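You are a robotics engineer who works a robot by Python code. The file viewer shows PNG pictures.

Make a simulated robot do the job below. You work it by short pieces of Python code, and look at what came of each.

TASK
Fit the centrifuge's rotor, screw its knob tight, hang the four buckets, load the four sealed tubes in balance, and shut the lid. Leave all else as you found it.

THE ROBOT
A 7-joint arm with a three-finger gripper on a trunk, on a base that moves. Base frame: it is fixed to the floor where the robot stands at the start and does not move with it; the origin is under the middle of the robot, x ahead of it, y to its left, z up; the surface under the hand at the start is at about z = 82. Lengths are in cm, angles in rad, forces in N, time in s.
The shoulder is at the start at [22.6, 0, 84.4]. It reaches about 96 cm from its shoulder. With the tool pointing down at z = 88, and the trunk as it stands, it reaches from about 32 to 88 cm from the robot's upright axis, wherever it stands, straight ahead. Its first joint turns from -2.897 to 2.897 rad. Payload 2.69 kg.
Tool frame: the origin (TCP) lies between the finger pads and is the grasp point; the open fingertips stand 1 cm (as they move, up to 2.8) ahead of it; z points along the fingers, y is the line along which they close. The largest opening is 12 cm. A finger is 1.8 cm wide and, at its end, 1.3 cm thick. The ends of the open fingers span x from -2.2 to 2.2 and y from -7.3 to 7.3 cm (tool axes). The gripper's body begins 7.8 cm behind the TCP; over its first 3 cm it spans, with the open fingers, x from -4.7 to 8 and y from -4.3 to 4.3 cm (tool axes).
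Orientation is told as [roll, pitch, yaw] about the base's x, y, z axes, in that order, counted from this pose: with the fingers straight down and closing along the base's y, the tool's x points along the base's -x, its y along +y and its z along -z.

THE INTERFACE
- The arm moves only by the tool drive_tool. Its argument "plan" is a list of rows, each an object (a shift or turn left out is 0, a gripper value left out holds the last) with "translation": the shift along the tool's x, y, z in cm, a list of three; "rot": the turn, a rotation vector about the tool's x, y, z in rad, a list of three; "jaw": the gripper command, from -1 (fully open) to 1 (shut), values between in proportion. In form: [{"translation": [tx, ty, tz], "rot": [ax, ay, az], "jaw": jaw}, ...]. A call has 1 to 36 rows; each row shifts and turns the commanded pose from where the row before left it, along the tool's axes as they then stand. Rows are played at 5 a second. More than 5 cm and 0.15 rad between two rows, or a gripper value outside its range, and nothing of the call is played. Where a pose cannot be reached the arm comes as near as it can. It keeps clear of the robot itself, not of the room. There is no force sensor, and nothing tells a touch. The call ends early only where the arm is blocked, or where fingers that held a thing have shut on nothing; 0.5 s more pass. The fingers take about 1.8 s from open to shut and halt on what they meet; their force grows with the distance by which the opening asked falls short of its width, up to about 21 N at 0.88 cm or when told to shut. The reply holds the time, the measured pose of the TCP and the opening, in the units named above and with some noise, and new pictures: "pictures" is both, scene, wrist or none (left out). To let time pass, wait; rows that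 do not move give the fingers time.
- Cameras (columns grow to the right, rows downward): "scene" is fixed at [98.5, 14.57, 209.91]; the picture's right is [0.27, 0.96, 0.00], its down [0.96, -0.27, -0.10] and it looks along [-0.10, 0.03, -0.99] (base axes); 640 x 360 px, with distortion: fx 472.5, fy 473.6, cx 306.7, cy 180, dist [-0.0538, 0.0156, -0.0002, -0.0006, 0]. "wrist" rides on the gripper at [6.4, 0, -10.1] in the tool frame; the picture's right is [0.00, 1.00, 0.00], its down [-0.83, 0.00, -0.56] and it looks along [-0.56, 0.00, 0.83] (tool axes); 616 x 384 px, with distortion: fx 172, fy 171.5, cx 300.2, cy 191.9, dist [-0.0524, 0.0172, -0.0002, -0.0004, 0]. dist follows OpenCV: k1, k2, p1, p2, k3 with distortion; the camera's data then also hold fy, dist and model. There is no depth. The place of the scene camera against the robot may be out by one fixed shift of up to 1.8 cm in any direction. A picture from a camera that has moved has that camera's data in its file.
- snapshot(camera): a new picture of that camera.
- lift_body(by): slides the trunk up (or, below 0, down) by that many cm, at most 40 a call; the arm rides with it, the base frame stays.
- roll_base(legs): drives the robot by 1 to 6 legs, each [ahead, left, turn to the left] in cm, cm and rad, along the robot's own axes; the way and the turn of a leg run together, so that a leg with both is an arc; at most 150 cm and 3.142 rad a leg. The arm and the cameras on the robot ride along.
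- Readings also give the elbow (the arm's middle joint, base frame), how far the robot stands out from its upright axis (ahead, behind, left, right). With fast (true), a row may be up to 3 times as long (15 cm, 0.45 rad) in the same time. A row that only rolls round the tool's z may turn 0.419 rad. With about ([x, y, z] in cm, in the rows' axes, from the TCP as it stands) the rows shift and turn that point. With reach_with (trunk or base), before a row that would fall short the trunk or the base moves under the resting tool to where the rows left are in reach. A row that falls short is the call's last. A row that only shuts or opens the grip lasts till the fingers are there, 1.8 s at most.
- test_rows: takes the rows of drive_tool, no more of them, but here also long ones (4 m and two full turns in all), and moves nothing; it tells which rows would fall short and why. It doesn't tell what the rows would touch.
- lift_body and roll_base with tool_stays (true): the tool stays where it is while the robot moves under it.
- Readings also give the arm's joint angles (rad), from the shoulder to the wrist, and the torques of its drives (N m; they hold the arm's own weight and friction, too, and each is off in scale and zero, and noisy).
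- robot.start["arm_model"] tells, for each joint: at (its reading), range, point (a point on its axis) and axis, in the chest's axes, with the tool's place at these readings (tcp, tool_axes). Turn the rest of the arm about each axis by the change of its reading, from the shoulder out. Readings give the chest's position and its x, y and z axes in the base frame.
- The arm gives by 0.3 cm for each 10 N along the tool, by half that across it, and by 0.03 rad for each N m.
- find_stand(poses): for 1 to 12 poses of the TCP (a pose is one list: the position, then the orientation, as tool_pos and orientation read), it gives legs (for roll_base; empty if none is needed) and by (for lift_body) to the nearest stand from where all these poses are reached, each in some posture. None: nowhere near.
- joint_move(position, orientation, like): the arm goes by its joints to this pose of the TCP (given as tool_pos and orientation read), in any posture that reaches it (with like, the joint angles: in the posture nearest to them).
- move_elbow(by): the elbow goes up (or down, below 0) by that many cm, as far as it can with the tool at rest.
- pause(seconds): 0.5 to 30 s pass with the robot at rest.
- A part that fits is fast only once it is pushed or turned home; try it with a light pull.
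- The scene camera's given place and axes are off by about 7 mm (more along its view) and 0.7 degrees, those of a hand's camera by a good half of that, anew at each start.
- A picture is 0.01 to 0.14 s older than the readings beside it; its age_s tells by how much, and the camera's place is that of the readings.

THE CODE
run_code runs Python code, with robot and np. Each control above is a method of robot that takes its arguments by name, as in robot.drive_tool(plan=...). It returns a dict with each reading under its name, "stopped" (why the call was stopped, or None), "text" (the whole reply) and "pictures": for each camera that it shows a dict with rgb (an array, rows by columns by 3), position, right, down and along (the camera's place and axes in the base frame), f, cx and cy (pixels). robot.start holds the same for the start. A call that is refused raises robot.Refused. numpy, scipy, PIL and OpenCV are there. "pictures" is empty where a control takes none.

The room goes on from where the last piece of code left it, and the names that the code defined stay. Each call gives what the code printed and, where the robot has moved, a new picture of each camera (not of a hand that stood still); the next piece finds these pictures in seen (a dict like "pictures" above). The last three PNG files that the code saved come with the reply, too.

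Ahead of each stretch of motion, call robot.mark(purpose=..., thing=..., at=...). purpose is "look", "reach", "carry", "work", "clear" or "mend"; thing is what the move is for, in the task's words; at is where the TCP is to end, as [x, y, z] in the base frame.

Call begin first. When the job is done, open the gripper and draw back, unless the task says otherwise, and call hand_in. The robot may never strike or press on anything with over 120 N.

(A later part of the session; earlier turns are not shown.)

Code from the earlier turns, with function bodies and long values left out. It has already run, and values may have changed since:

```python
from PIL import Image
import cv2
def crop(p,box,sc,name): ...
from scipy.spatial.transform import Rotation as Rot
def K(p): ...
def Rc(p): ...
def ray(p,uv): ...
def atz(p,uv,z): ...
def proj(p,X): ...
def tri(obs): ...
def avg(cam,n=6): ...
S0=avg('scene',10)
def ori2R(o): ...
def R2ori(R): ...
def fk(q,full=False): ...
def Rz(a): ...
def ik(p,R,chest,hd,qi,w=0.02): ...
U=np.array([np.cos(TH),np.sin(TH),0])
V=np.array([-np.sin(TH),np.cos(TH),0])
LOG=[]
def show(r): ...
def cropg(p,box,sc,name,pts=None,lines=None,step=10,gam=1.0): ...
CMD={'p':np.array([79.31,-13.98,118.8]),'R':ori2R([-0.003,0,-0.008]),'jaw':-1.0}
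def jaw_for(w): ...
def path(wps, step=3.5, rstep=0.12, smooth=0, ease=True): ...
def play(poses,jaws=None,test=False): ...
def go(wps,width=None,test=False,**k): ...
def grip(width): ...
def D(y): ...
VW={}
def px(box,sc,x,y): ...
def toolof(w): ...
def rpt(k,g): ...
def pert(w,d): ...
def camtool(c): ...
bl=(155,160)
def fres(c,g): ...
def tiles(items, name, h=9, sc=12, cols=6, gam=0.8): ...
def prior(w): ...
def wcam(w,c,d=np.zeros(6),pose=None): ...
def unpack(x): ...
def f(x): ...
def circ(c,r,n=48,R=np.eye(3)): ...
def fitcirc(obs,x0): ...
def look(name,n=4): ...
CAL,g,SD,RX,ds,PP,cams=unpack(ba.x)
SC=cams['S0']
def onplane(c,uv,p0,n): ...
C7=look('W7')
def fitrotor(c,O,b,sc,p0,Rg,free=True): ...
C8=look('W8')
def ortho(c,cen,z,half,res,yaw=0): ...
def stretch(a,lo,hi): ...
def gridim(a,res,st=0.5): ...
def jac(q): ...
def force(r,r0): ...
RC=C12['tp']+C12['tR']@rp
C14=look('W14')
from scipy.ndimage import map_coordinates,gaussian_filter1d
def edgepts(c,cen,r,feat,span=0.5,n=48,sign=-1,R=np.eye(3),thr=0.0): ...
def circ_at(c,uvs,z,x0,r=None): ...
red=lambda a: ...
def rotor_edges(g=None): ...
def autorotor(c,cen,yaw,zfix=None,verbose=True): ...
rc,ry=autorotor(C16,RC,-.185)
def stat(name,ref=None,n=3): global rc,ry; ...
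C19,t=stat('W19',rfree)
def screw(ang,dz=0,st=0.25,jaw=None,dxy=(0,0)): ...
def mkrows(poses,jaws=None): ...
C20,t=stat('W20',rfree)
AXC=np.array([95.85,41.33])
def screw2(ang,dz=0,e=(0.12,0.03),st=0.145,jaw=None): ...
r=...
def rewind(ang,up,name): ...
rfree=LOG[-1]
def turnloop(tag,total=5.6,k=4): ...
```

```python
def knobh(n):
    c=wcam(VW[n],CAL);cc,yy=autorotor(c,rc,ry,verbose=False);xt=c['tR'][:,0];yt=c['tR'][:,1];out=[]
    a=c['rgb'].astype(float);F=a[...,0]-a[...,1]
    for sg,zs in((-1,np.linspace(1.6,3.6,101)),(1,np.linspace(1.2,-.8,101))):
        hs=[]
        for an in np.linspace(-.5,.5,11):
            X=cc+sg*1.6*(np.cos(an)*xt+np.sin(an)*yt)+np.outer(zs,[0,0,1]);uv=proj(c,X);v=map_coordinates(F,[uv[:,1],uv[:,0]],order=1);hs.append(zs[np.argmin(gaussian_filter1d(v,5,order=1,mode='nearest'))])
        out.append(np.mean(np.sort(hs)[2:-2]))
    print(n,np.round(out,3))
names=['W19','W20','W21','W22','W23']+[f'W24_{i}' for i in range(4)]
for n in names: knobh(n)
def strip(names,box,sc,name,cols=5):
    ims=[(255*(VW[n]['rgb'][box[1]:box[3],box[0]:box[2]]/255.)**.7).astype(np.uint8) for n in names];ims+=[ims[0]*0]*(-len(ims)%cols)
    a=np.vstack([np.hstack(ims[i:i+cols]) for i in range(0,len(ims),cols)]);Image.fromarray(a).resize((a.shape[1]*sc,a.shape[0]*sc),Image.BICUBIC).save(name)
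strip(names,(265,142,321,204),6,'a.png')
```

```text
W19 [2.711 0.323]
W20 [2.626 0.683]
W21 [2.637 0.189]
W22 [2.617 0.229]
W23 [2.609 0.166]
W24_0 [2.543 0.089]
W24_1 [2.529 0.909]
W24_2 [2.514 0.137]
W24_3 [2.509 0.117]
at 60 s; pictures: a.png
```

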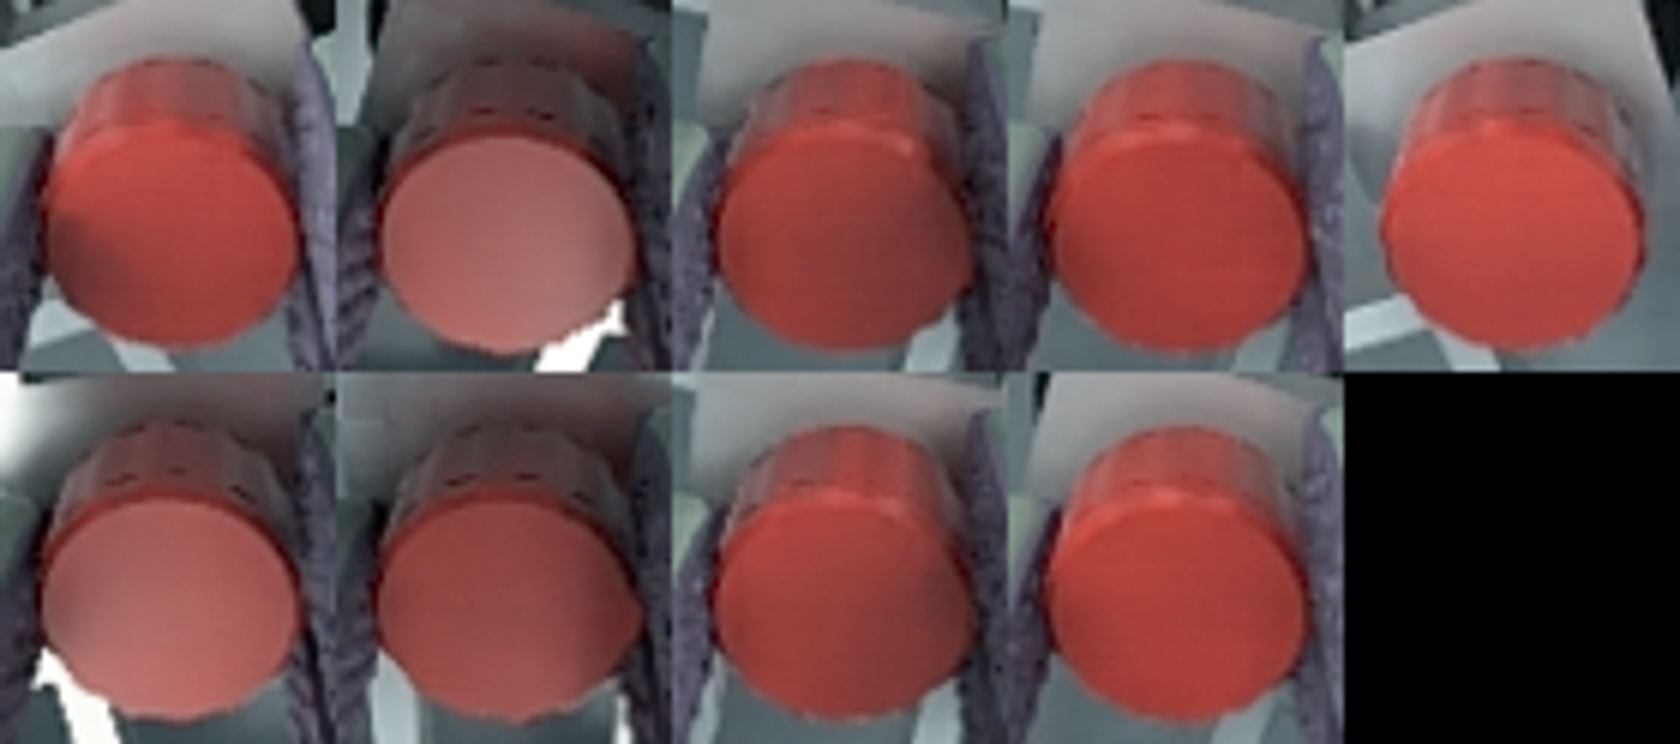

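```python
AXC=np.array([95.85,41.39])
c,t=rewind(5.6,0.1,'W25');rfree=LOG[-1]
c=turnloop('W26')
names=['W25']+[n for n in VW if n.startswith('W26')]
for n in names: knobh(n)
strip(names,(265,142,321,204),6,'a.png')
```

```text
{'stopped': None, 'clock': 63.7, 'tool_pos': [96.03, 41.15, 95.61], 'orientation': [0.005, 0.002, -0.53], 'gripper_width': 5.03, 'joint angles': [-1.419, 1.991, 1.574, 1.595, 1.154, 1.557, -2.793], 'joint torques': [0.14, 15.96, -14.09, -5.29, -0.07, 0.04, 0.07], 'elbow': [59.95, 44.51, 118.1], 'chest position': [41.12, 12.7, 103.42]}
  cmd [95.909 41.332 95.172] [-0.    -0.001 -0.533] err [ 0.121 -0.182  0.438] [0.006 0.    0.003]
rotor [96.005 41.149 91.769 -0.183 -0.006] 172 0.007
rotor in tool [-0.028 -0.03   3.846] 
{'stopped': None, 'clock': 64.9, 'tool_pos': [96.03, 41.18, 95.6], 'orientation': [0.005, 0.0, -0.53], 'gripper_width': 3.37, 'joint angles': [-1.419, 1.993, 1.574, 1.595, 1.154, 1.557, -2.791], 'joint torques': [0.78, 15.78, -14.06, -5.25, -0.16, 0.17, 0.04], 'elbow': [59.95, 44.51, 118.1], 'chest position': [41.13, 12.71, 103.42]}
  cmd [95.909 41.332 95.122] [-0.    -0.001 -0.533] err [ 0.121 -0.152  0.478] [ 0.005 -0.002  0.003]
{'stopped': None, 'clock': 67.3, 'tool_pos': [95.7, 41.11, 95.58], 'orientation': [0.0, 0.002, -1.93], 'gripper_width': 3.37, 'joint angles': [-1.415, 1.874, 1.461, 1.599, 1.265, 1.667, -1.435], 'joint torques': [1.8, 16.03, -16.33, -4.03, 0.11, -0.94, 0.01], 'elbow': [60.25, 45.79, 114.75], 'chest position': [41.06, 12.51, 103.43]}
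  cmd [95.803 41.322 95.077] [ 0.001 -0.001 -1.933] err [-0.103 -0.212  0.503] [0.003 0.    0.003]
rotor [95.684 41.069 91.783 -0.182 -0.001] 152 0.009
rotor in tool [-0.096 -0.044  3.801] [-2.996  2.731 -0.63  -0.543  0.276 -0.044]
{'stopped': None, 'clock': 69.6, 'tool_pos': [95.7, 41.25, 95.55], 'orientation': [0.002, 0.001, 2.948], 'gripper_width': 3.37, 'joint angles': [-1.403, 1.792, 1.382, 1.595, 1.34, 1.749, -0.047], 'joint torques': [3.06, 16.44, -16.05, -1.84, -0.59, -0.6, 0.03], 'elbow': [60.51, 46.18, 112.08], 'chest position': [41.14, 12.53, 103.27]}
  cmd [95.775 41.425 95.033] [0.001 0.001 2.95 ] err [-0.075 -0.175  0.517] [-0.001  0.    -0.002]
rotor [95.639 41.271 91.78  -0.184 -0.   ] 177 0.009
rotor in tool [-0.094  0.005  3.779] [-0.505  7.227 -0.645 -0.954  0.353 -0.021]
{'stopped': None, 'clock': 71.9, 'tool_pos': [95.78, 41.34, 95.49], 'orientation': [-0.001, -0.001, 1.548], 'gripper_width': 3.34, 'joint angles': [-1.403, 1.805, 1.395, 1.592, 1.333, 1.738, 1.356], 'joint torques': [1.81, 15.87, -15.25, -2.16, -0.62, 0.39, -0.03], 'elbow': [60.64, 46.45, 112.43], 'chest position': [41.17, 12.54, 103.29]}
  cmd [95.872 41.47  94.988] [-0.001  0.001  1.55 ] err [-0.092 -0.13   0.502] [ 0.002 -0.    -0.002]
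rotor [95.83  41.365 91.765 -0.183 -0.007] 183 0.011
rotor in tool [-0.046  0.014  3.747] [ 2.93   6.1    0.035 -0.873  0.21  -0.08 ]
{'stopped': None, 'clock': 74.2, 'tool_pos': [95.93, 41.27, 95.43], 'orientation': [0.003, -0.005, 0.151], 'gripper_width': 3.34, 'joint angles': [-1.4, 1.766, 1.36, 1.599, 1.368, 1.766, 2.744], 'joint torques': [-0.73, 17.12, -16.14, -2.64, -0.1, 0.72, 0.04], 'elbow': [60.95, 46.61, 110.93], 'chest position': [41.29, 12.7, 103.32]}
  cmd [95.932 41.382 94.943] [-0.001 -0.001  0.15 ] err [-0.002 -0.112  0.487] [ 0.005 -0.003  0.001]
rotor [95.958 41.242 91.717 -0.182 -0.007] 170 0.008
rotor in tool [-0.038 -0.031  3.729] [ 5.339  3.291 -2.959 -0.826  0.546 -0.016]
W25 [2.506 0.031]
W26_0 [2.431 0.02 ]
W26_1 [2.394 0.657]
W26_2 [2.4   0.057]
W26_3 [2.389 0.011]
at 74 s; pictures: scene, wrist, a.png
```

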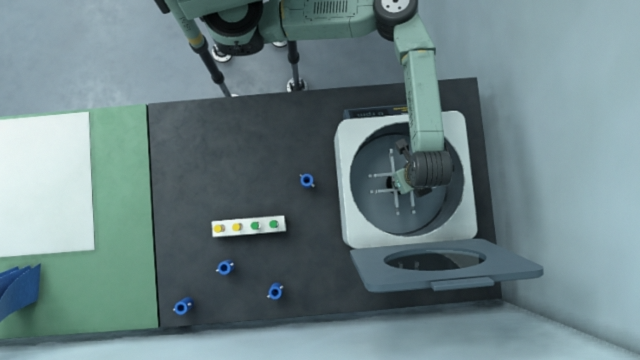

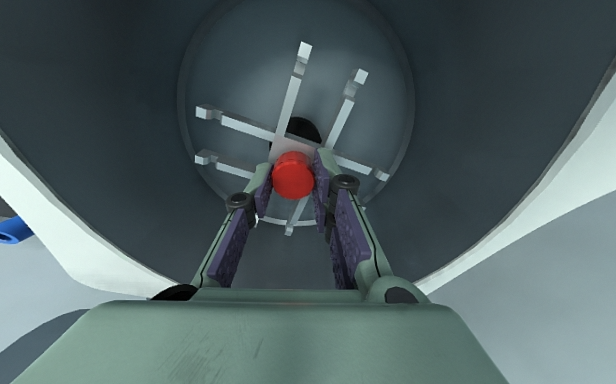

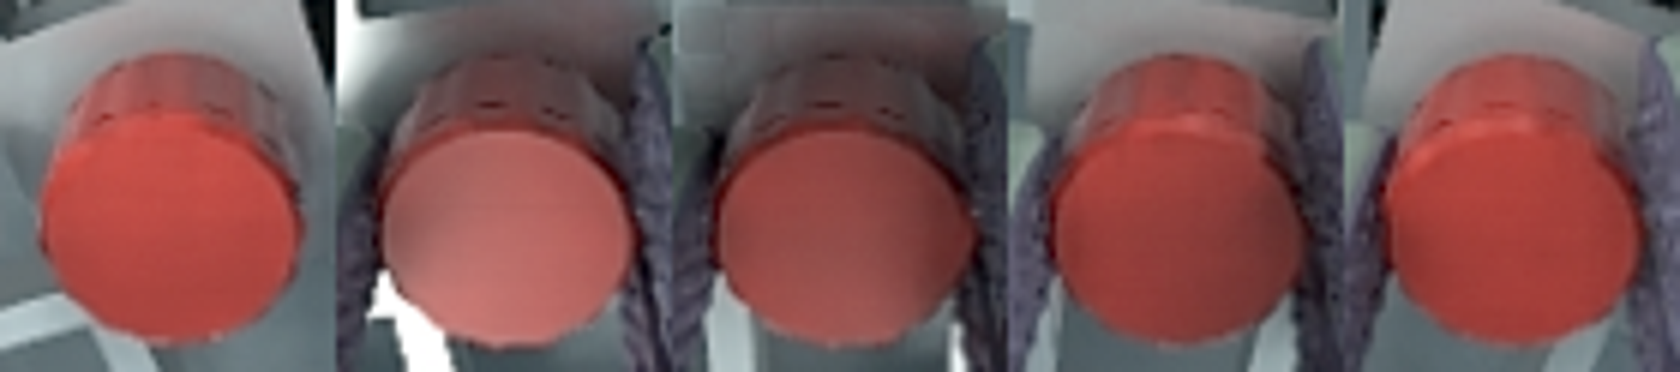

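```python
c,t=rewind(5.65,0.0,'W27');rfree=LOG[-1]
c=turnloop('W28',5.7,2)
names=['W27']+[n for n in VW if n.startswith('W28')]
for n in names: knobh(n)
strip(names,(265,142,321,204),6,'a.png')
```

```text
{'stopped': None, 'clock': 78.4, 'tool_pos': [95.83, 41.13, 95.58], 'orientation': [0.002, 0.003, -0.48], 'gripper_width': 5.05, 'joint angles': [-1.419, 2.007, 1.588, 1.595, 1.136, 1.545, -2.836], 'joint torques': [0.31, 15.21, -14.27, -5.71, 0.0, 0.1, 0.05], 'elbow': [59.87, 44.29, 118.75], 'chest position': [41.25, 12.7, 103.35]}
  cmd [95.912 41.335 94.944] [-0.    -0.001 -0.483] err [-0.082 -0.205  0.636] [0.004 0.003 0.003]
rotor [95.885 41.135 91.752 -0.183 -0.005] 171 0.005
rotor in tool [-0.045  0.03   3.847] 
{'stopped': None, 'clock': 79.5, 'tool_pos': [95.9, 41.13, 95.56], 'orientation': [0.0, 0.001, -0.478], 'gripper_width': 3.33, 'joint angles': [-1.417, 2.007, 1.59, 1.593, 1.138, 1.545, -2.838], 'joint torques': [1.65, 15.48, -14.43, -4.54, -0.64, 0.22, 0.04], 'elbow': [59.73, 44.17, 118.65], 'chest position': [41.26, 12.72, 103.35]}
  cmd [95.912 41.335 94.894] [-0.    -0.001 -0.483] err [-0.012 -0.205  0.666] [0.001 0.002 0.005]
{'stopped': None, 'clock': 83.9, 'tool_pos': [95.74, 41.24, 95.48], 'orientation': [-0.002, 0.001, 2.954], 'gripper_width': 3.33, 'joint angles': [-1.408, 1.817, 1.407, 1.597, 1.318, 1.724, -0.047], 'joint torques': [2.87, 16.26, -15.49, -2.16, -0.73, -0.69, 0.07], 'elbow': [60.43, 46.22, 112.58], 'chest position': [41.25, 12.72, 103.3]}
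  cmd [95.775 41.425 94.803] [0.001 0.001 2.95 ] err [-0.035 -0.185  0.677] [ 0.003 -0.     0.004]
rotor [95.725 41.25  91.754 -0.181 -0.005] 179 0.013
rotor in tool [-0.068  0.001  3.773] [-0.349  7.383 -0.163 -0.806  0.464  0.037]
{'stopped': None, 'clock': 88.3, 'tool_pos': [96.01, 41.29, 95.45], 'orientation': [0.0, -0.004, 0.102], 'gripper_width': 3.33, 'joint angles': [-1.401, 1.787, 1.384, 1.595, 1.347, 1.745, 2.798], 'joint torques': [2.45, 16.8, -17.3, -2.15, -0.38, -0.57, 0.0], 'elbow': [60.85, 46.21, 111.81], 'chest position': [41.15, 12.63, 103.47]}
  cmd [95.932 41.378 94.712] [-0.001 -0.001  0.1  ] err [ 0.078 -0.088  0.738] [ 0.001 -0.003  0.002]
rotor [95.999 41.282 91.707 -0.184 -0.008] 171 0.008
rotor in tool [-0.005 -0.033  3.726] [ 0.263  6.972 -3.223 -1.024  0.572 -0.03 ]
W27 [ 2.394 -0.071]
W28_0 [2.289 0.863]
W28_1 [ 2.294 -0.117]
at 88 s; pictures: scene, wrist, a.png
```

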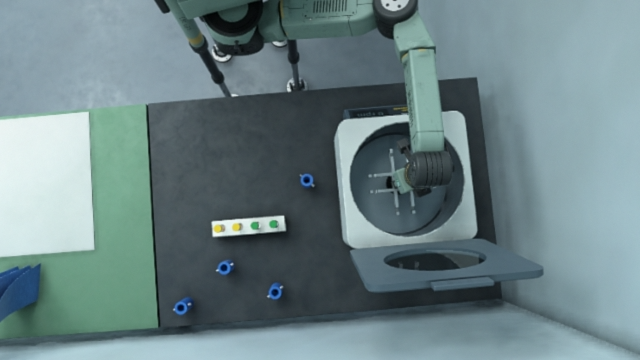

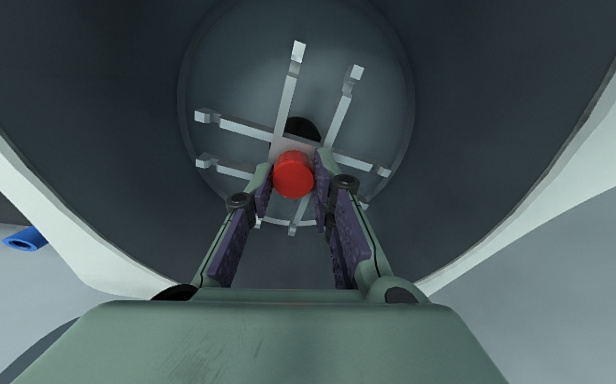

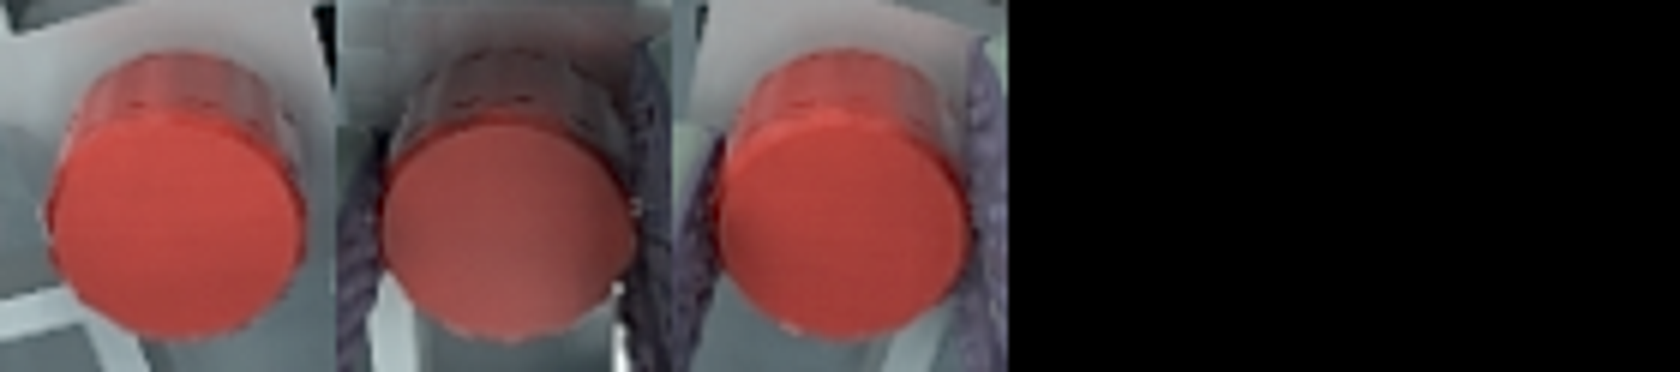

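```python
c,t=rewind(5.65,0.0,'W29');rfree=LOG[-1]
c=turnloop('W30',5.6,4)
names=['W29']+[n for n in VW if n.startswith('W30')]
for n in names: knobh(n)
strip(names,(265,142,321,204),6,'a.png')
```

```text
{'stopped': None, 'clock': 92.4, 'tool_pos': [95.93, 41.23, 95.39], 'orientation': [0.003, 0.001, -0.528], 'gripper_width': 5.04, 'joint angles': [-1.417, 1.986, 1.573, 1.595, 1.159, 1.56, -2.796], 'joint torques': [0.68, 16.36, -14.14, -5.92, -0.1, 0.15, 0.0], 'elbow': [60.02, 44.47, 117.96], 'chest position': [41.2, 12.5, 103.42]}
  cmd [95.909 41.332 94.712] [-0.    -0.001 -0.533] err [ 0.021 -0.102  0.678] [0.004 0.    0.005]
rotor [95.896 41.207 91.733 -0.182 -0.006] 174 0.007
rotor in tool [ 0.021 -0.019  3.695] 
{'stopped': None, 'clock': 93.6, 'tool_pos': [95.93, 41.25, 95.42], 'orientation': [0.001, 0.001, -0.528], 'gripper_width': 3.32, 'joint angles': [-1.417, 1.986, 1.571, 1.593, 1.159, 1.562, -2.796], 'joint torques': [0.44, 15.71, -14.17, -5.5, -0.03, 0.08, 0.0], 'elbow': [60.02, 44.47, 117.96], 'chest position': [41.2, 12.5, 103.43]}
  cmd [95.909 41.332 94.662] [-0.    -0.001 -0.533] err [ 0.021 -0.082  0.758] [0.002 0.001 0.005]
{'stopped': None, 'clock': 96.0, 'tool_pos': [95.59, 41.15, 95.55], 'orientation': [0.002, -0.001, -1.929], 'gripper_width': 3.32, 'joint angles': [-1.419, 1.855, 1.447, 1.606, 1.281, 1.676, -1.443], 'joint torques': [0.82, 16.12, -15.58, -3.78, 0.09, -0.12, 0.0], 'elbow': [60.16, 46.15, 113.92], 'chest position': [41.06, 12.59, 103.44]}
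  cmd [95.803 41.322 94.618] [ 0.001 -0.001 -1.933] err [-0.213 -0.172  0.932] [-0.001 -0.001  0.004]
rotor [95.606 41.105 91.837 -0.186  0.002] 151 0.011
rotor in tool [-0.029 -0.024  3.692] [ 0.926  2.632  0.643 -0.678  0.491  0.016]
{'stopped': None, 'clock': 98.3, 'tool_pos': [95.8, 41.19, 95.51], 'orientation': [-0.001, 0.002, 2.96], 'gripper_width': 3.26, 'joint angles': [-1.405, 1.803, 1.398, 1.597, 1.333, 1.733, -0.059], 'joint torques': [1.85, 15.93, -15.17, -1.48, -0.61, 0.37, 0.2], 'elbow': [60.73, 46.49, 112.53], 'chest position': [41.07, 12.6, 103.4]}
  cmd [95.775 41.425 94.573] [0.001 0.001 2.95 ] err [ 0.025 -0.235  0.937] [ 0.002 -0.001  0.01 ]
rotor [95.6   41.23  91.791 -0.187 -0.001] 179 0.01
rotor in tool [-0.236  0.028  3.695] [ 4.083  6.708  1.672 -1.068  0.592  0.225]
{'stopped': None, 'clock': 100.8, 'tool_pos': [95.79, 41.15, 95.51], 'orientation': [-0.005, 0.0, 1.558], 'gripper_width': 3.26, 'joint angles': [-1.401, 1.772, 1.363, 1.599, 1.361, 1.763, 1.337], 'joint torques': [0.71, 17.17, -15.07, -1.22, -0.69, 1.05, 0.24], 'elbow': [60.83, 46.54, 111.07], 'chest position': [41.09, 12.68, 103.49]}
  cmd [95.872 41.47  94.528] [-0.001  0.001  1.55 ] err [-0.082 -0.32   0.982] [ 0.001 -0.004  0.008]
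rotor [95.794 41.338 91.803 -0.182 -0.005] 180 0.013
rotor in tool [-0.176  0.052  3.707] [ 7.358  6.613 -0.389 -1.153  0.666  0.257]
W29 [ 2.263 -0.191]
W30_0 [ 2.186 -0.154]
W30_1 [2.189 0.894]
W30_2 [ 2.226 -0.22 ]
at 101 s; pictures: scene, wrist, a.png
```

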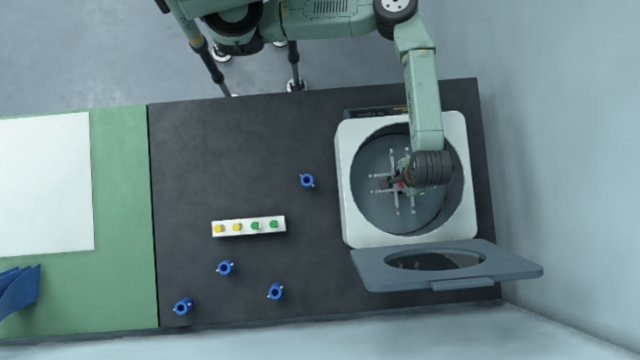

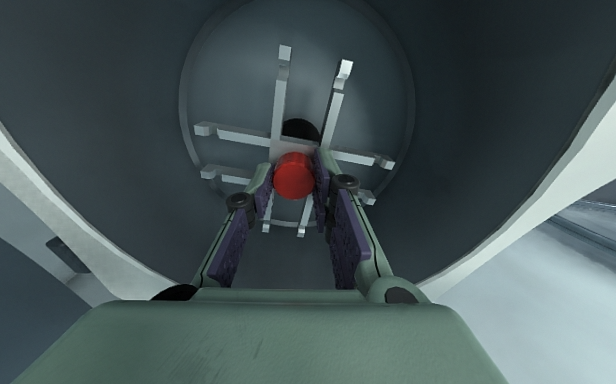

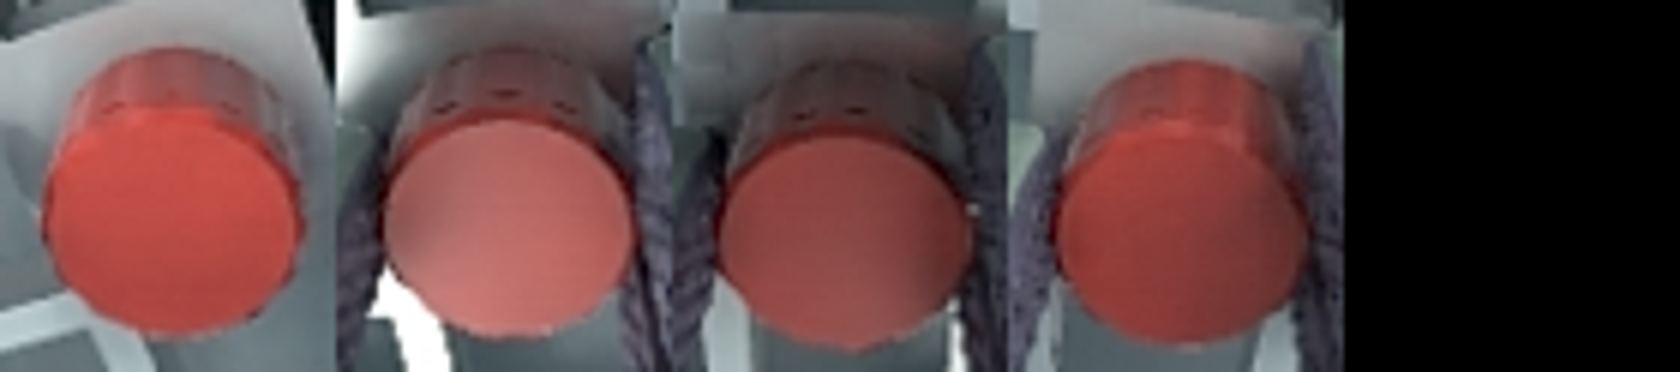

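```python
look('W30_2',16)
def unwrap(n,z=1.85):
    c=wcam(VW[n],CAL);cc,yy=autorotor(c,rc,ry,verbose=False);xt=c['tR'][:,0];a0=np.arctan2(xt[1],xt[0])
    an=a0+np.linspace(-1.1,1.1,440);zs=np.linspace(2.6,-.3,145);A,Z=np.meshgrid(an,zs)
    X=cc+np.c_[1.63*np.cos(A.ravel()),1.63*np.sin(A.ravel()),Z.ravel()];uv=proj(c,X).astype(np.float32).reshape(*A.shape,2)
    im=cv2.remap(c['rgb'],uv[...,0],uv[...,1],cv2.INTER_CUBIC)[...,0].astype(float);im=im/(cv2.GaussianBlur(im,(0,0),25)+1);im=np.repeat(stretch(im,.75,1.2)[...,None],3,2).copy()
    for k in range(-24,24):
        x=int((k*np.pi/6-an[0])/2.2*440)
        if 0<=x<440: cv2.line(im,(x,0),(x,12),(255,0,0),1)
    cv2.putText(im,n,(2,140),0,.4,(255,255,0));return im
Image.fromarray(np.vstack([unwrap(n) for n in['W29','W30_0','W30_1','W30_2']])).resize((880,1160)).save('a.png')
```

```text
at 101 s; pictures: a.png
```

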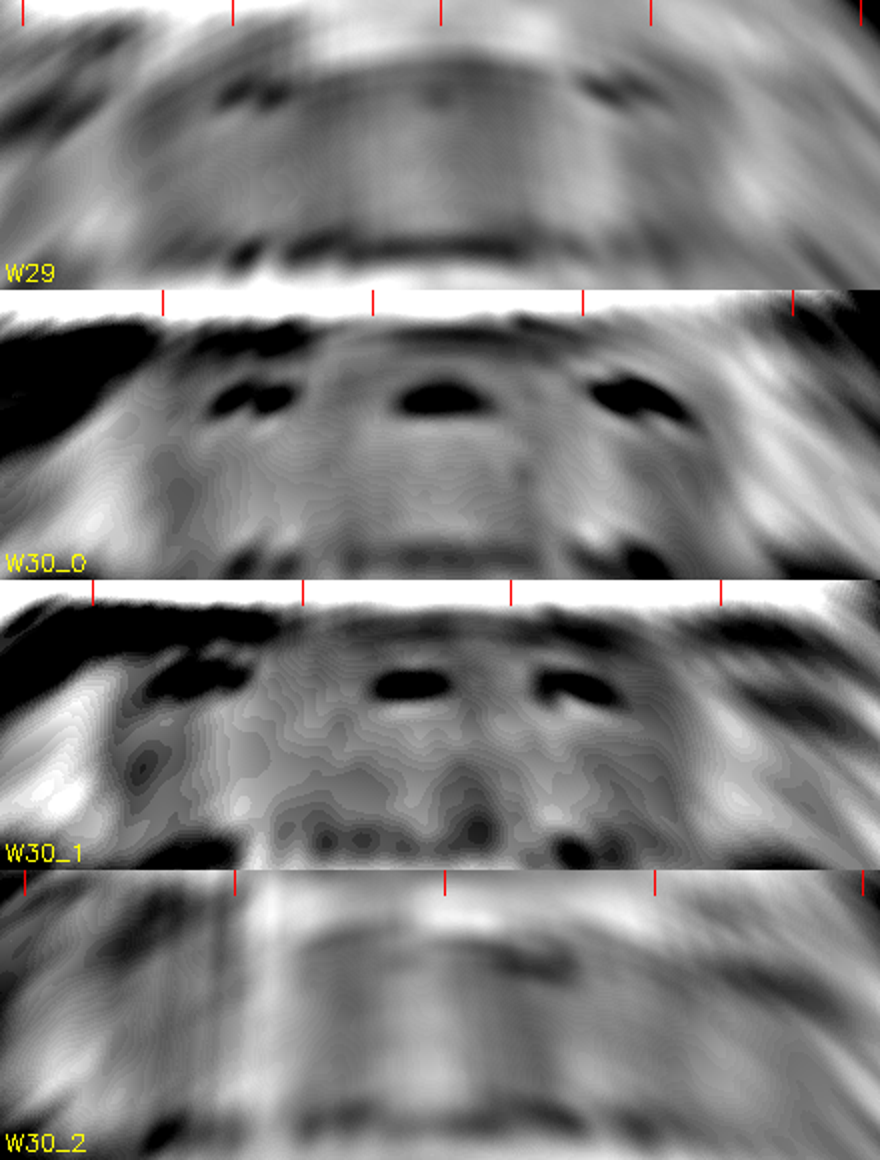

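```python
W2c,W3c,W4c,W0c=cams['W2'],cams['W3'],cams['W4'],cams['W0']
def tl(i,x,y,u,v): return (u+(x-(i%6)*216-108)/12,v+(y-(i//6)*216-108)/12)
pins={'b2':([(W2c,tl(9,675,294,319.8,207.8)),(SC,tl(12,28,571,223.5,267.3)),(W3c,px(bl,12,525,887))],[(W2c,tl(9,828,279,319.8,207.8)),(SC,tl(12,203,502,223.5,267.3)),(W3c,px(bl,12,760,959))]),
'b3':([(W2c,tl(13,245,520,350.6,230)),(SC,tl(15,674,589,274.7,291.8)),(W3c,tl(14,460,462,240.5,280.5))],[(W2c,tl(13,378,487,350.6,230)),(SC,tl(15,830,480,274.7,291.8)),(W3c,tl(14,645,486,240.5,280.5))]),
'b4':([(W2c,tl(16,905,508,277,223.7)),(SC,tl(17,1108,563,180.3,307.2))],[(W2c,tl(16,1048,498,277,223.7)),(SC,tl(17,1285,498,180.3,307.2))]),
'b1':([(SC,tl(8,467,265,306.3,179.6)),(W4c,(349.3,277.3)),(W0c,(467.3,285.8))],None)}
BK={}
for n,(a,b) in pins.items():
    A=tri(a)[0];B=tri(b)[0] if b else atz(SC,tl(8,615,390,306.3,179.6),A[2]);an=np.arctan2(*(B-A)[1::-1]);BK[n]=(PP[n].copy(),an);print(n,A,B,(A+B)/2,PP[n],np.linalg.norm(B-A),an)
def bucket_lines(top,R,r=1.5,H=7.4,zp=1.8,Lp=2.45):
    # R: columns pin axis, across, up
    top=np.array(top);L=[circ(top,r,R=R),circ(top,0.85,R=R),circ(top-H*R[:,2],r,R=R)]
    for sg in(-1,1):
        L.append(circ(top-zp*R[:,2]+sg*Lp*R[:,0],0.25,12,R[:,[1,2,0]]));L.append([top-zp*R[:,2]+sg*r*R[:,0],top-zp*R[:,2]+sg*Lp*R[:,0]])
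    return L
cropg(C7,(0,160,100,230),12,'a.png',lines=bucket_lines(BK['b4'][0],Rz(BK['b4'][1])))
cropg(C8,(45,130,130,185),12,'b.png',lines=bucket_lines(BK['b3'][0],Rz(BK['b3'][1])))
cropg(C14,(0,200,100,290),12,'c.png',lines=bucket_lines(BK['b1'][0],Rz(BK['b1'][1])))
```

```text
b2 [104.883  -9.653  87.738] [104.472  -5.772  87.643] [104.678  -7.712  87.69 ] [104.673  -7.7    89.149] 3.9044733793628956 1.6764529031356397
b3 [114.632   1.254  87.723] [113.384   4.868  87.641] [114.008   3.061  87.682] [114.004   3.135  89.093] 3.8248073982029975 1.9033607351085255
b4 [111.572 -22.854  87.653] [111.254 -18.938  87.529] [111.413 -20.896  87.591] [111.429 -20.789  88.966] 3.930778923443958 1.6517668860698864
b1 [87.087 17.251 87.738] [90.549 19.609 87.738] [88.818 18.43  87.738] [88.798 18.434 89.182] 4.1886577081794885 0.5979981094000327
at 101 s; pictures: a.png, b.png, c.png
```

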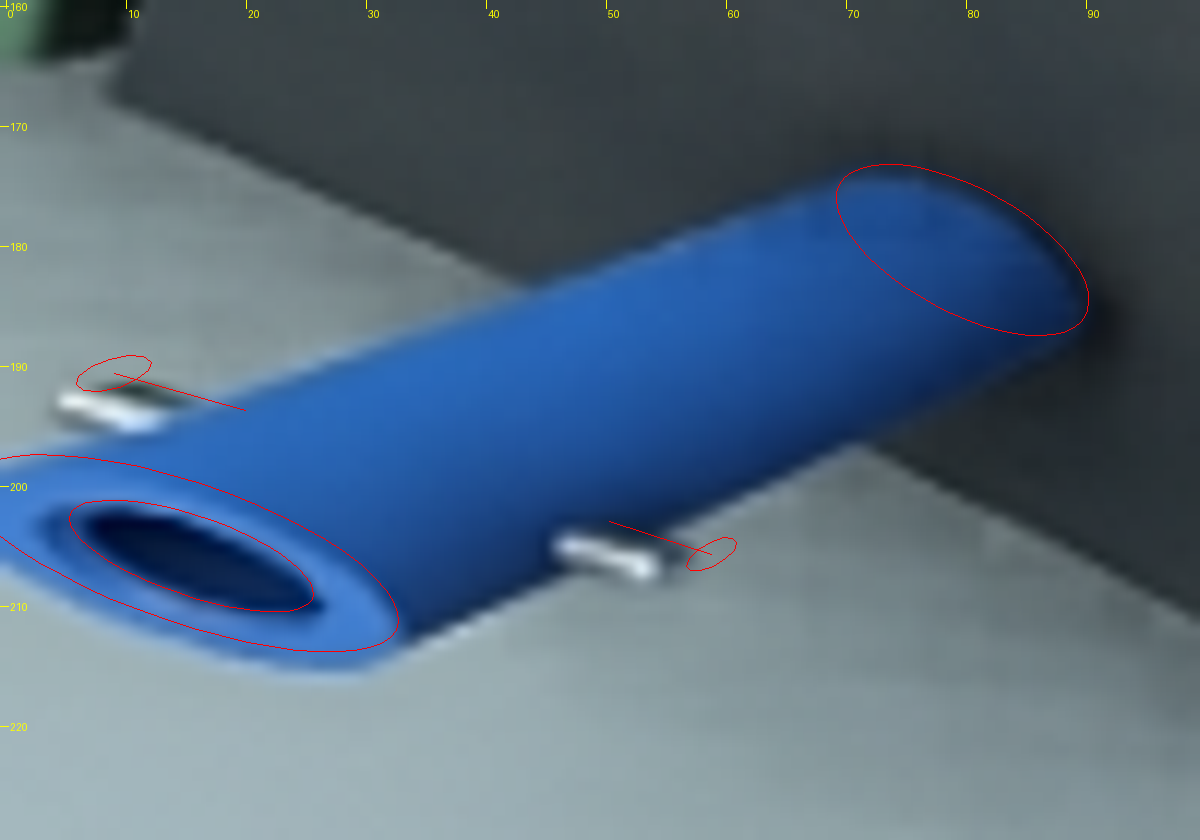

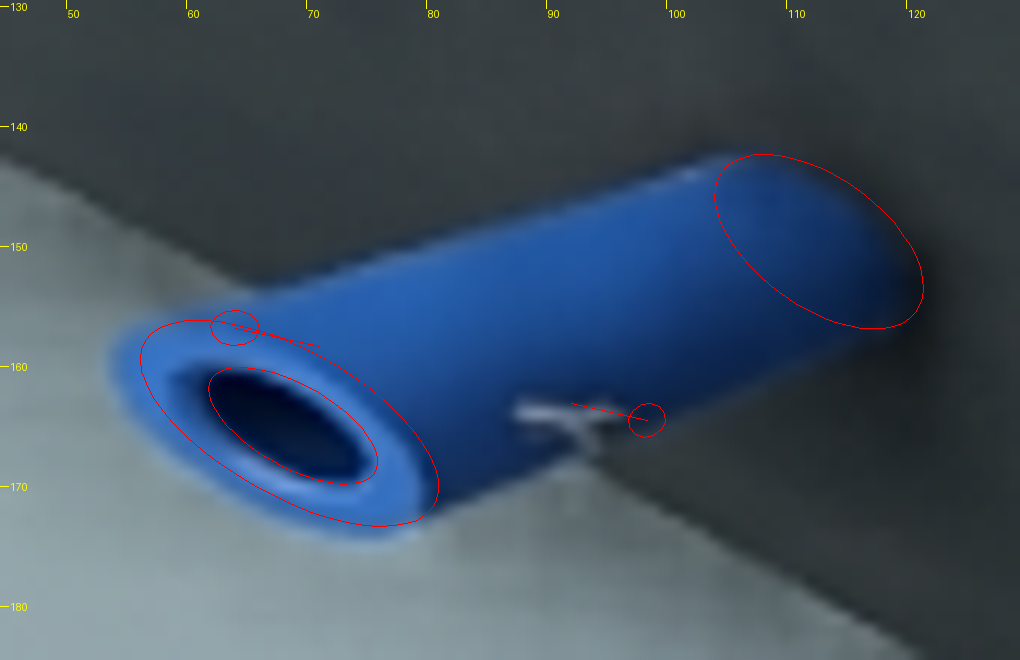

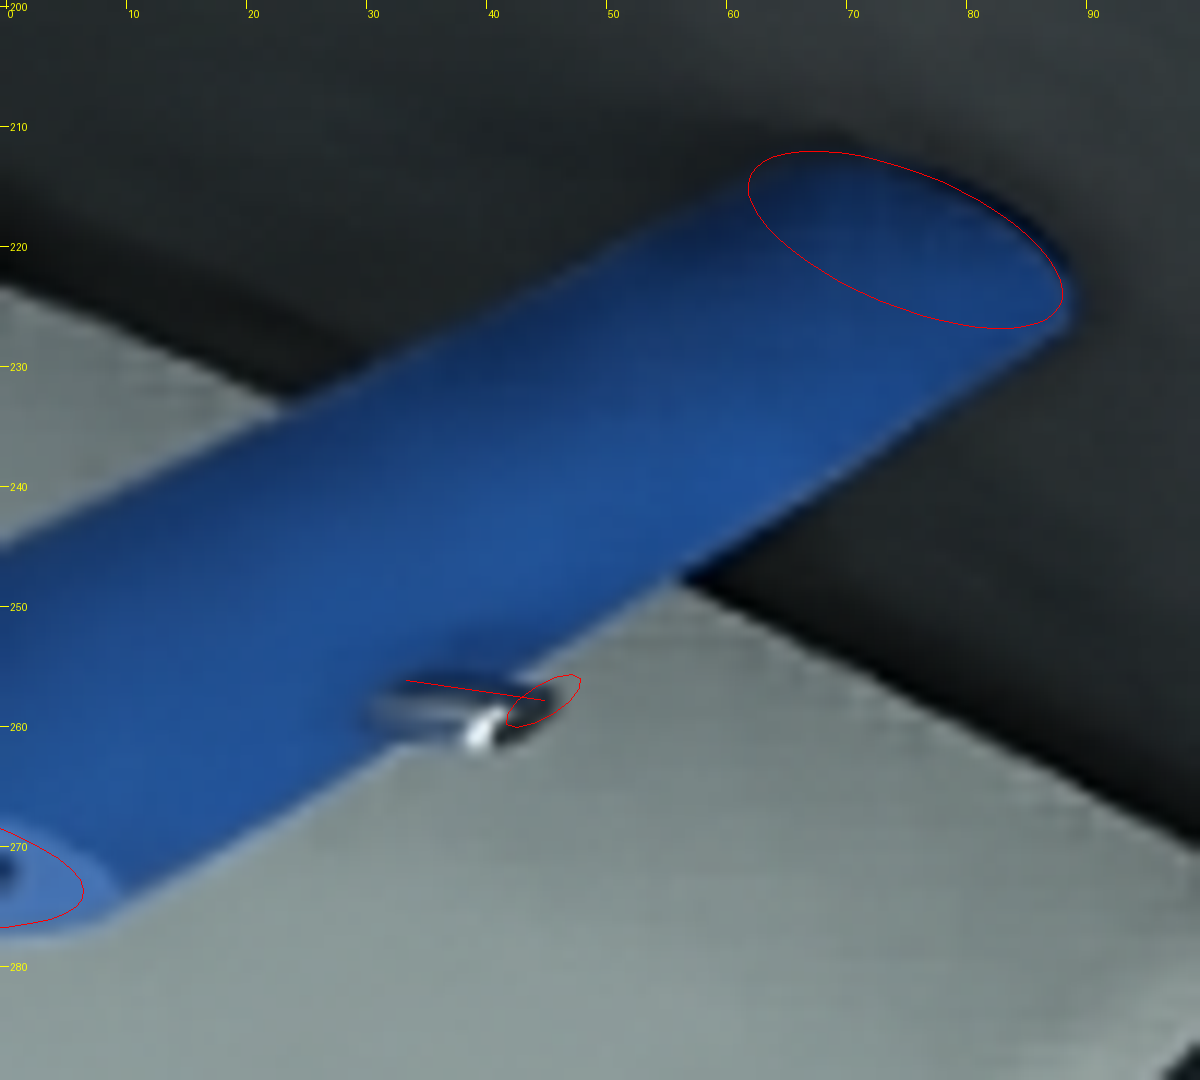

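```python
cropg(S0,(400,230,640,360),6,'a.png',step=20)
cropg(S0,(130,270,330,360),7,'b.png',step=20,gam=.7)
def uvz(X): return np.array([X@U,X@V,X[2]])
for uv,z in[((158,327),81.7),((330,314),81.7),((502,298),81.7),((415,80),0),((407,0),0),((476.1,76.6),81.7),((147,104),81.7)]: print(uv,uvz(atz(SC,uv,z)))
for n in BK: print(n,uvz(BK[n][0]))
print(uvz(SC['position']),uvz(RC))
cropg(VW['W30_1'],(0,0,616,384),2,'c.png',step=50)
```

```text
(158, 327) [119.229  -7.897  81.7  ]
(330, 314) [119.481  38.117  81.7  ]
(502, 298) [119.435  84.809  81.7  ]
(415, 80) [34.526 88.996  0.   ]
(407, 0) [-3.879 89.447  0.   ]
(476.1, 76.6) [58.241 84.644 81.7  ]
(147, 104) [58.654 -7.543 81.7  ]
b2 [104.268  11.999  89.149]
b3 [111.409  24.386  89.093]
b4 [113.351   0.403  88.966]
b1 [83.788 34.705 89.182]
[ 94.606  33.27  209.709] [86.492 58.534 91.737]
at 101 s; pictures: a.png, b.png, c.png
```

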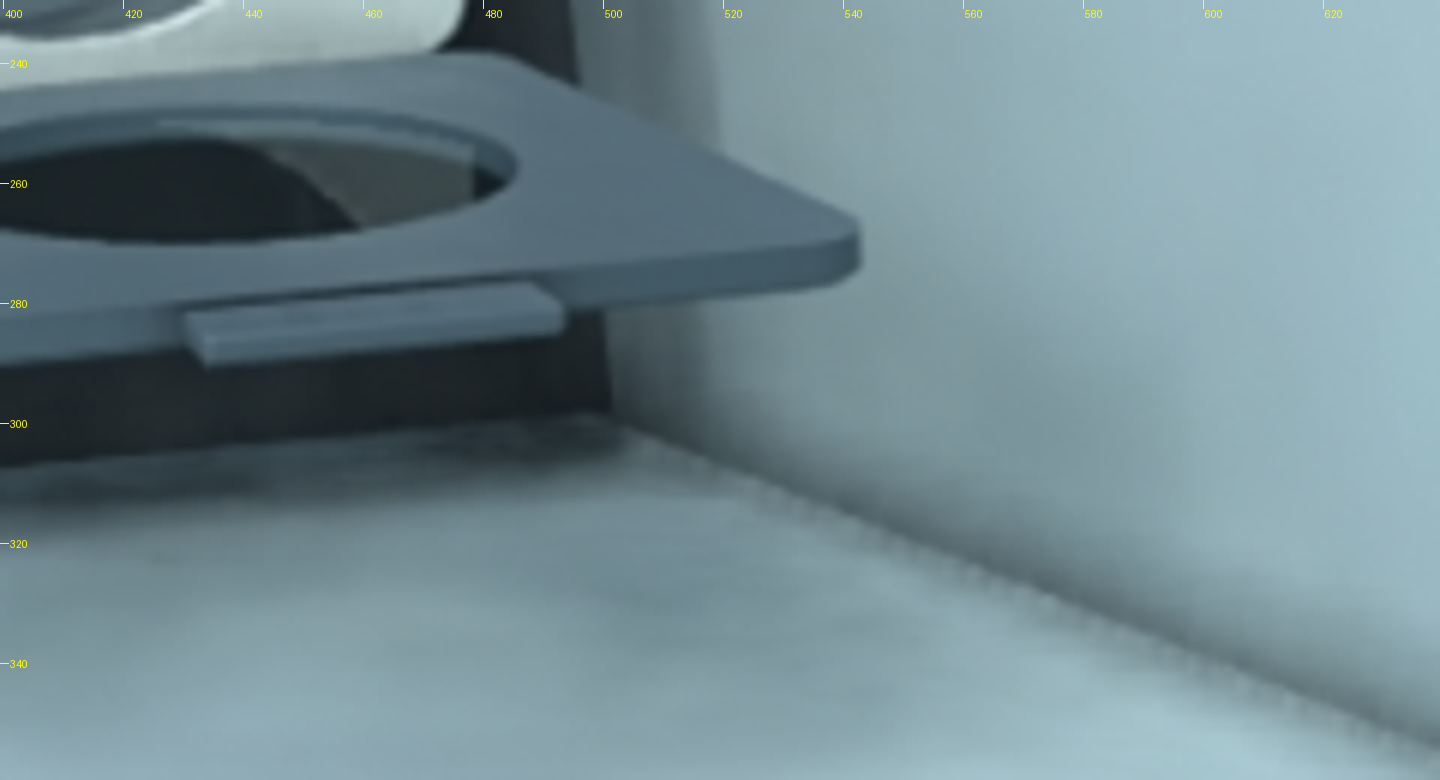

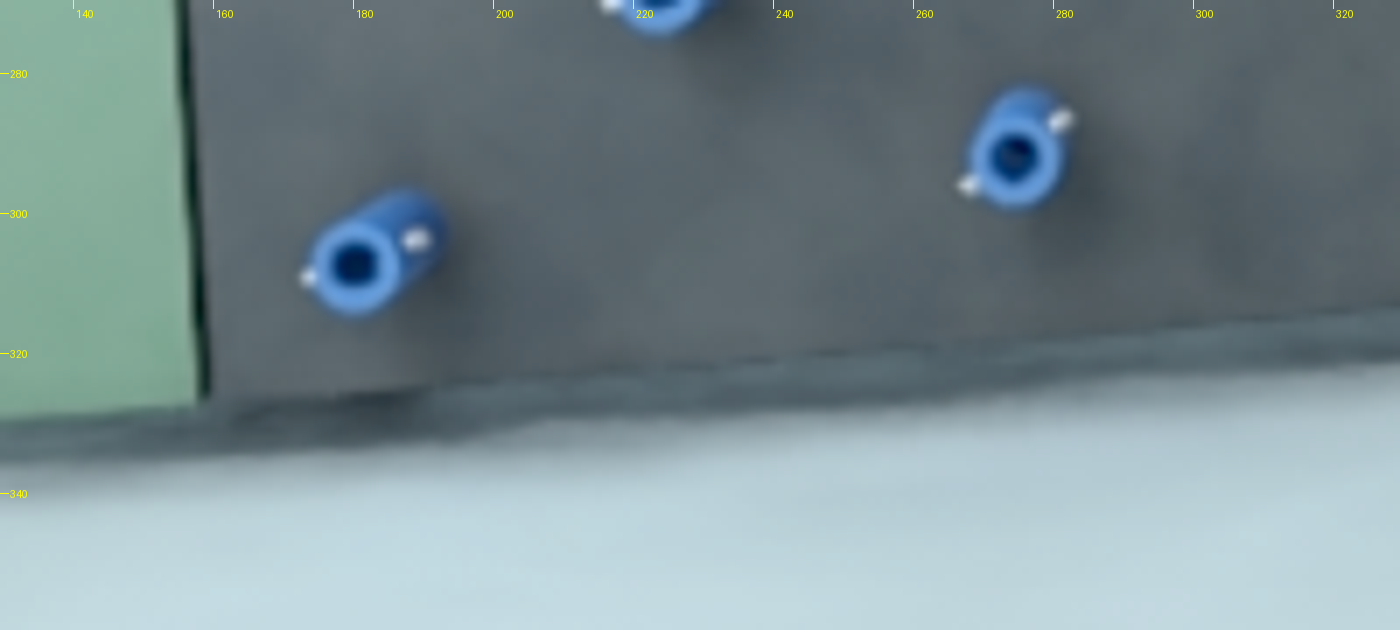

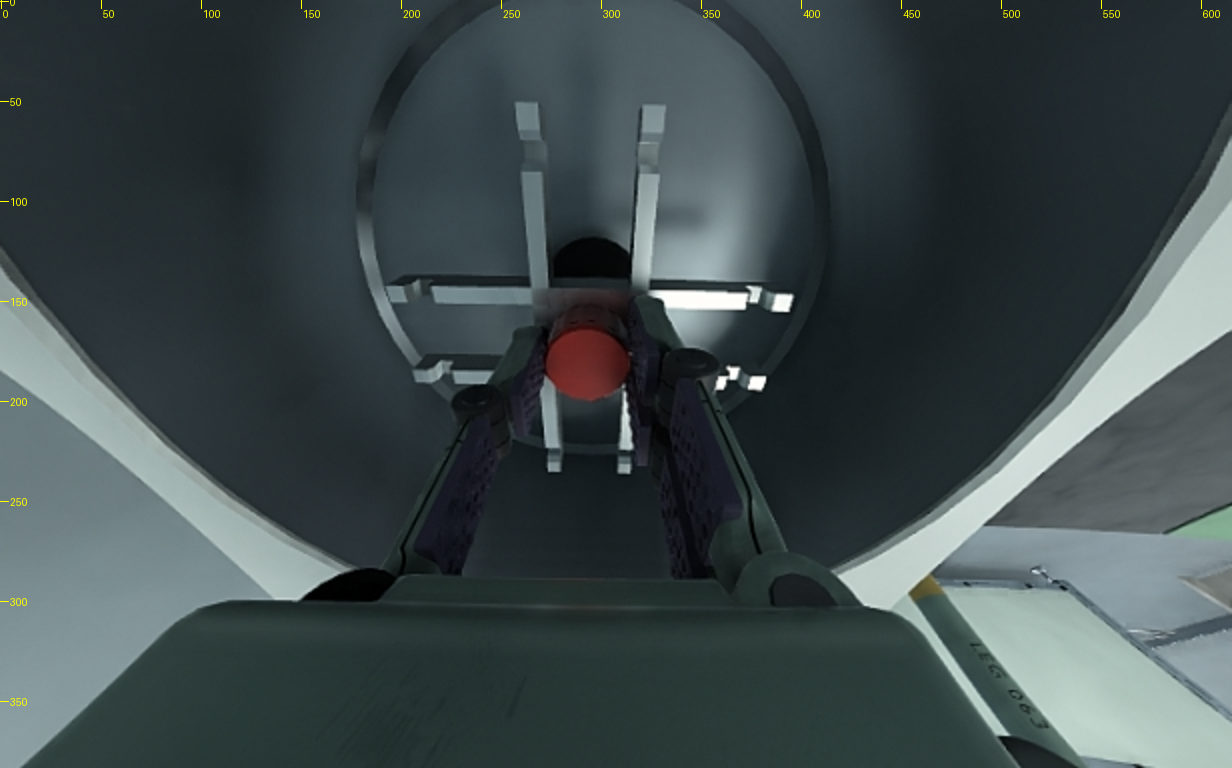

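```python
def resync(w=1.0):
    r=LOG[-1];CMD['p']=CMD['p']+w*(np.array(r['tool_pos'])-CMD['p']);d=Rot.from_matrix(ori2R(r['orientation'])@CMD['R'].T).as_rotvec();CMD['R']=Rot.from_rotvec(0.6*w*d).as_matrix()@CMD['R']
CMD['p']=CMD['p']+[-0.05,-0.17,0.9]
robot.mark(purpose='clear',thing='knob',at=[95.8,41.3,102])
r=grip(5.5)
robot.mark(purpose='reach',thing='first bucket',at=[88.8,18.4,90.9])
r=go([(CMD['p']+[0,0,6.5],D(1.5)),([93,33,104],D(1.15)),([89.3,20,102.5],D(0.7)),([88.8,18.4,94.5],D(0.6))],smooth=1.0)
resync()
c=look('B1a');top,an=BK['b1'];top[2]=89.2
cropg(c,(240,110,350,210),10,'a.png',lines=bucket_lines(top,Rz(an),H=7.5,zp=1.6,Lp=2.4),gam=.7)
```

```text
{'stopped': None, 'clock': 101.5, 'tool_pos': [95.67, 41.09, 95.55], 'orientation': [-0.006, 0.0, 1.556], 'gripper_width': 5.52, 'joint angles': [-1.403, 1.772, 1.361, 1.602, 1.36, 1.765, 1.335], 'joint torques': [0.93, 16.92, -14.6, -3.15, -0.1, 0.16, 0.03], 'elbow': [60.94, 46.63, 111.43], 'chest position': [41.05, 12.66, 103.5]}
  cmd [95.822 41.3   95.428] [-0.001  0.001  1.55 ] err [-0.152 -0.21   0.122] [ 0.001 -0.005  0.006]
{'stopped': None, 'clock': 104.5, 'tool_pos': [88.81, 18.34, 94.52], 'orientation': [0.002, 0.0, 0.608], 'gripper_width': 5.52, 'joint angles': [-1.274, 1.799, 1.276, 2.14, 1.218, 1.691, 1.606], 'joint torques': [0.11, 12.11, -13.57, -4.64, -0.13, 0.17, 0.03], 'elbow': [64.74, 44.83, 112.52], 'chest position': [41.15, 12.62, 103.44]}
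  cmd [88.8 18.4 94.5] [0.  0.  0.6] err [ 0.01 -0.06  0.02] [0.002 0.001 0.008]
at 104 s; pictures: scene, wrist, a.png
```

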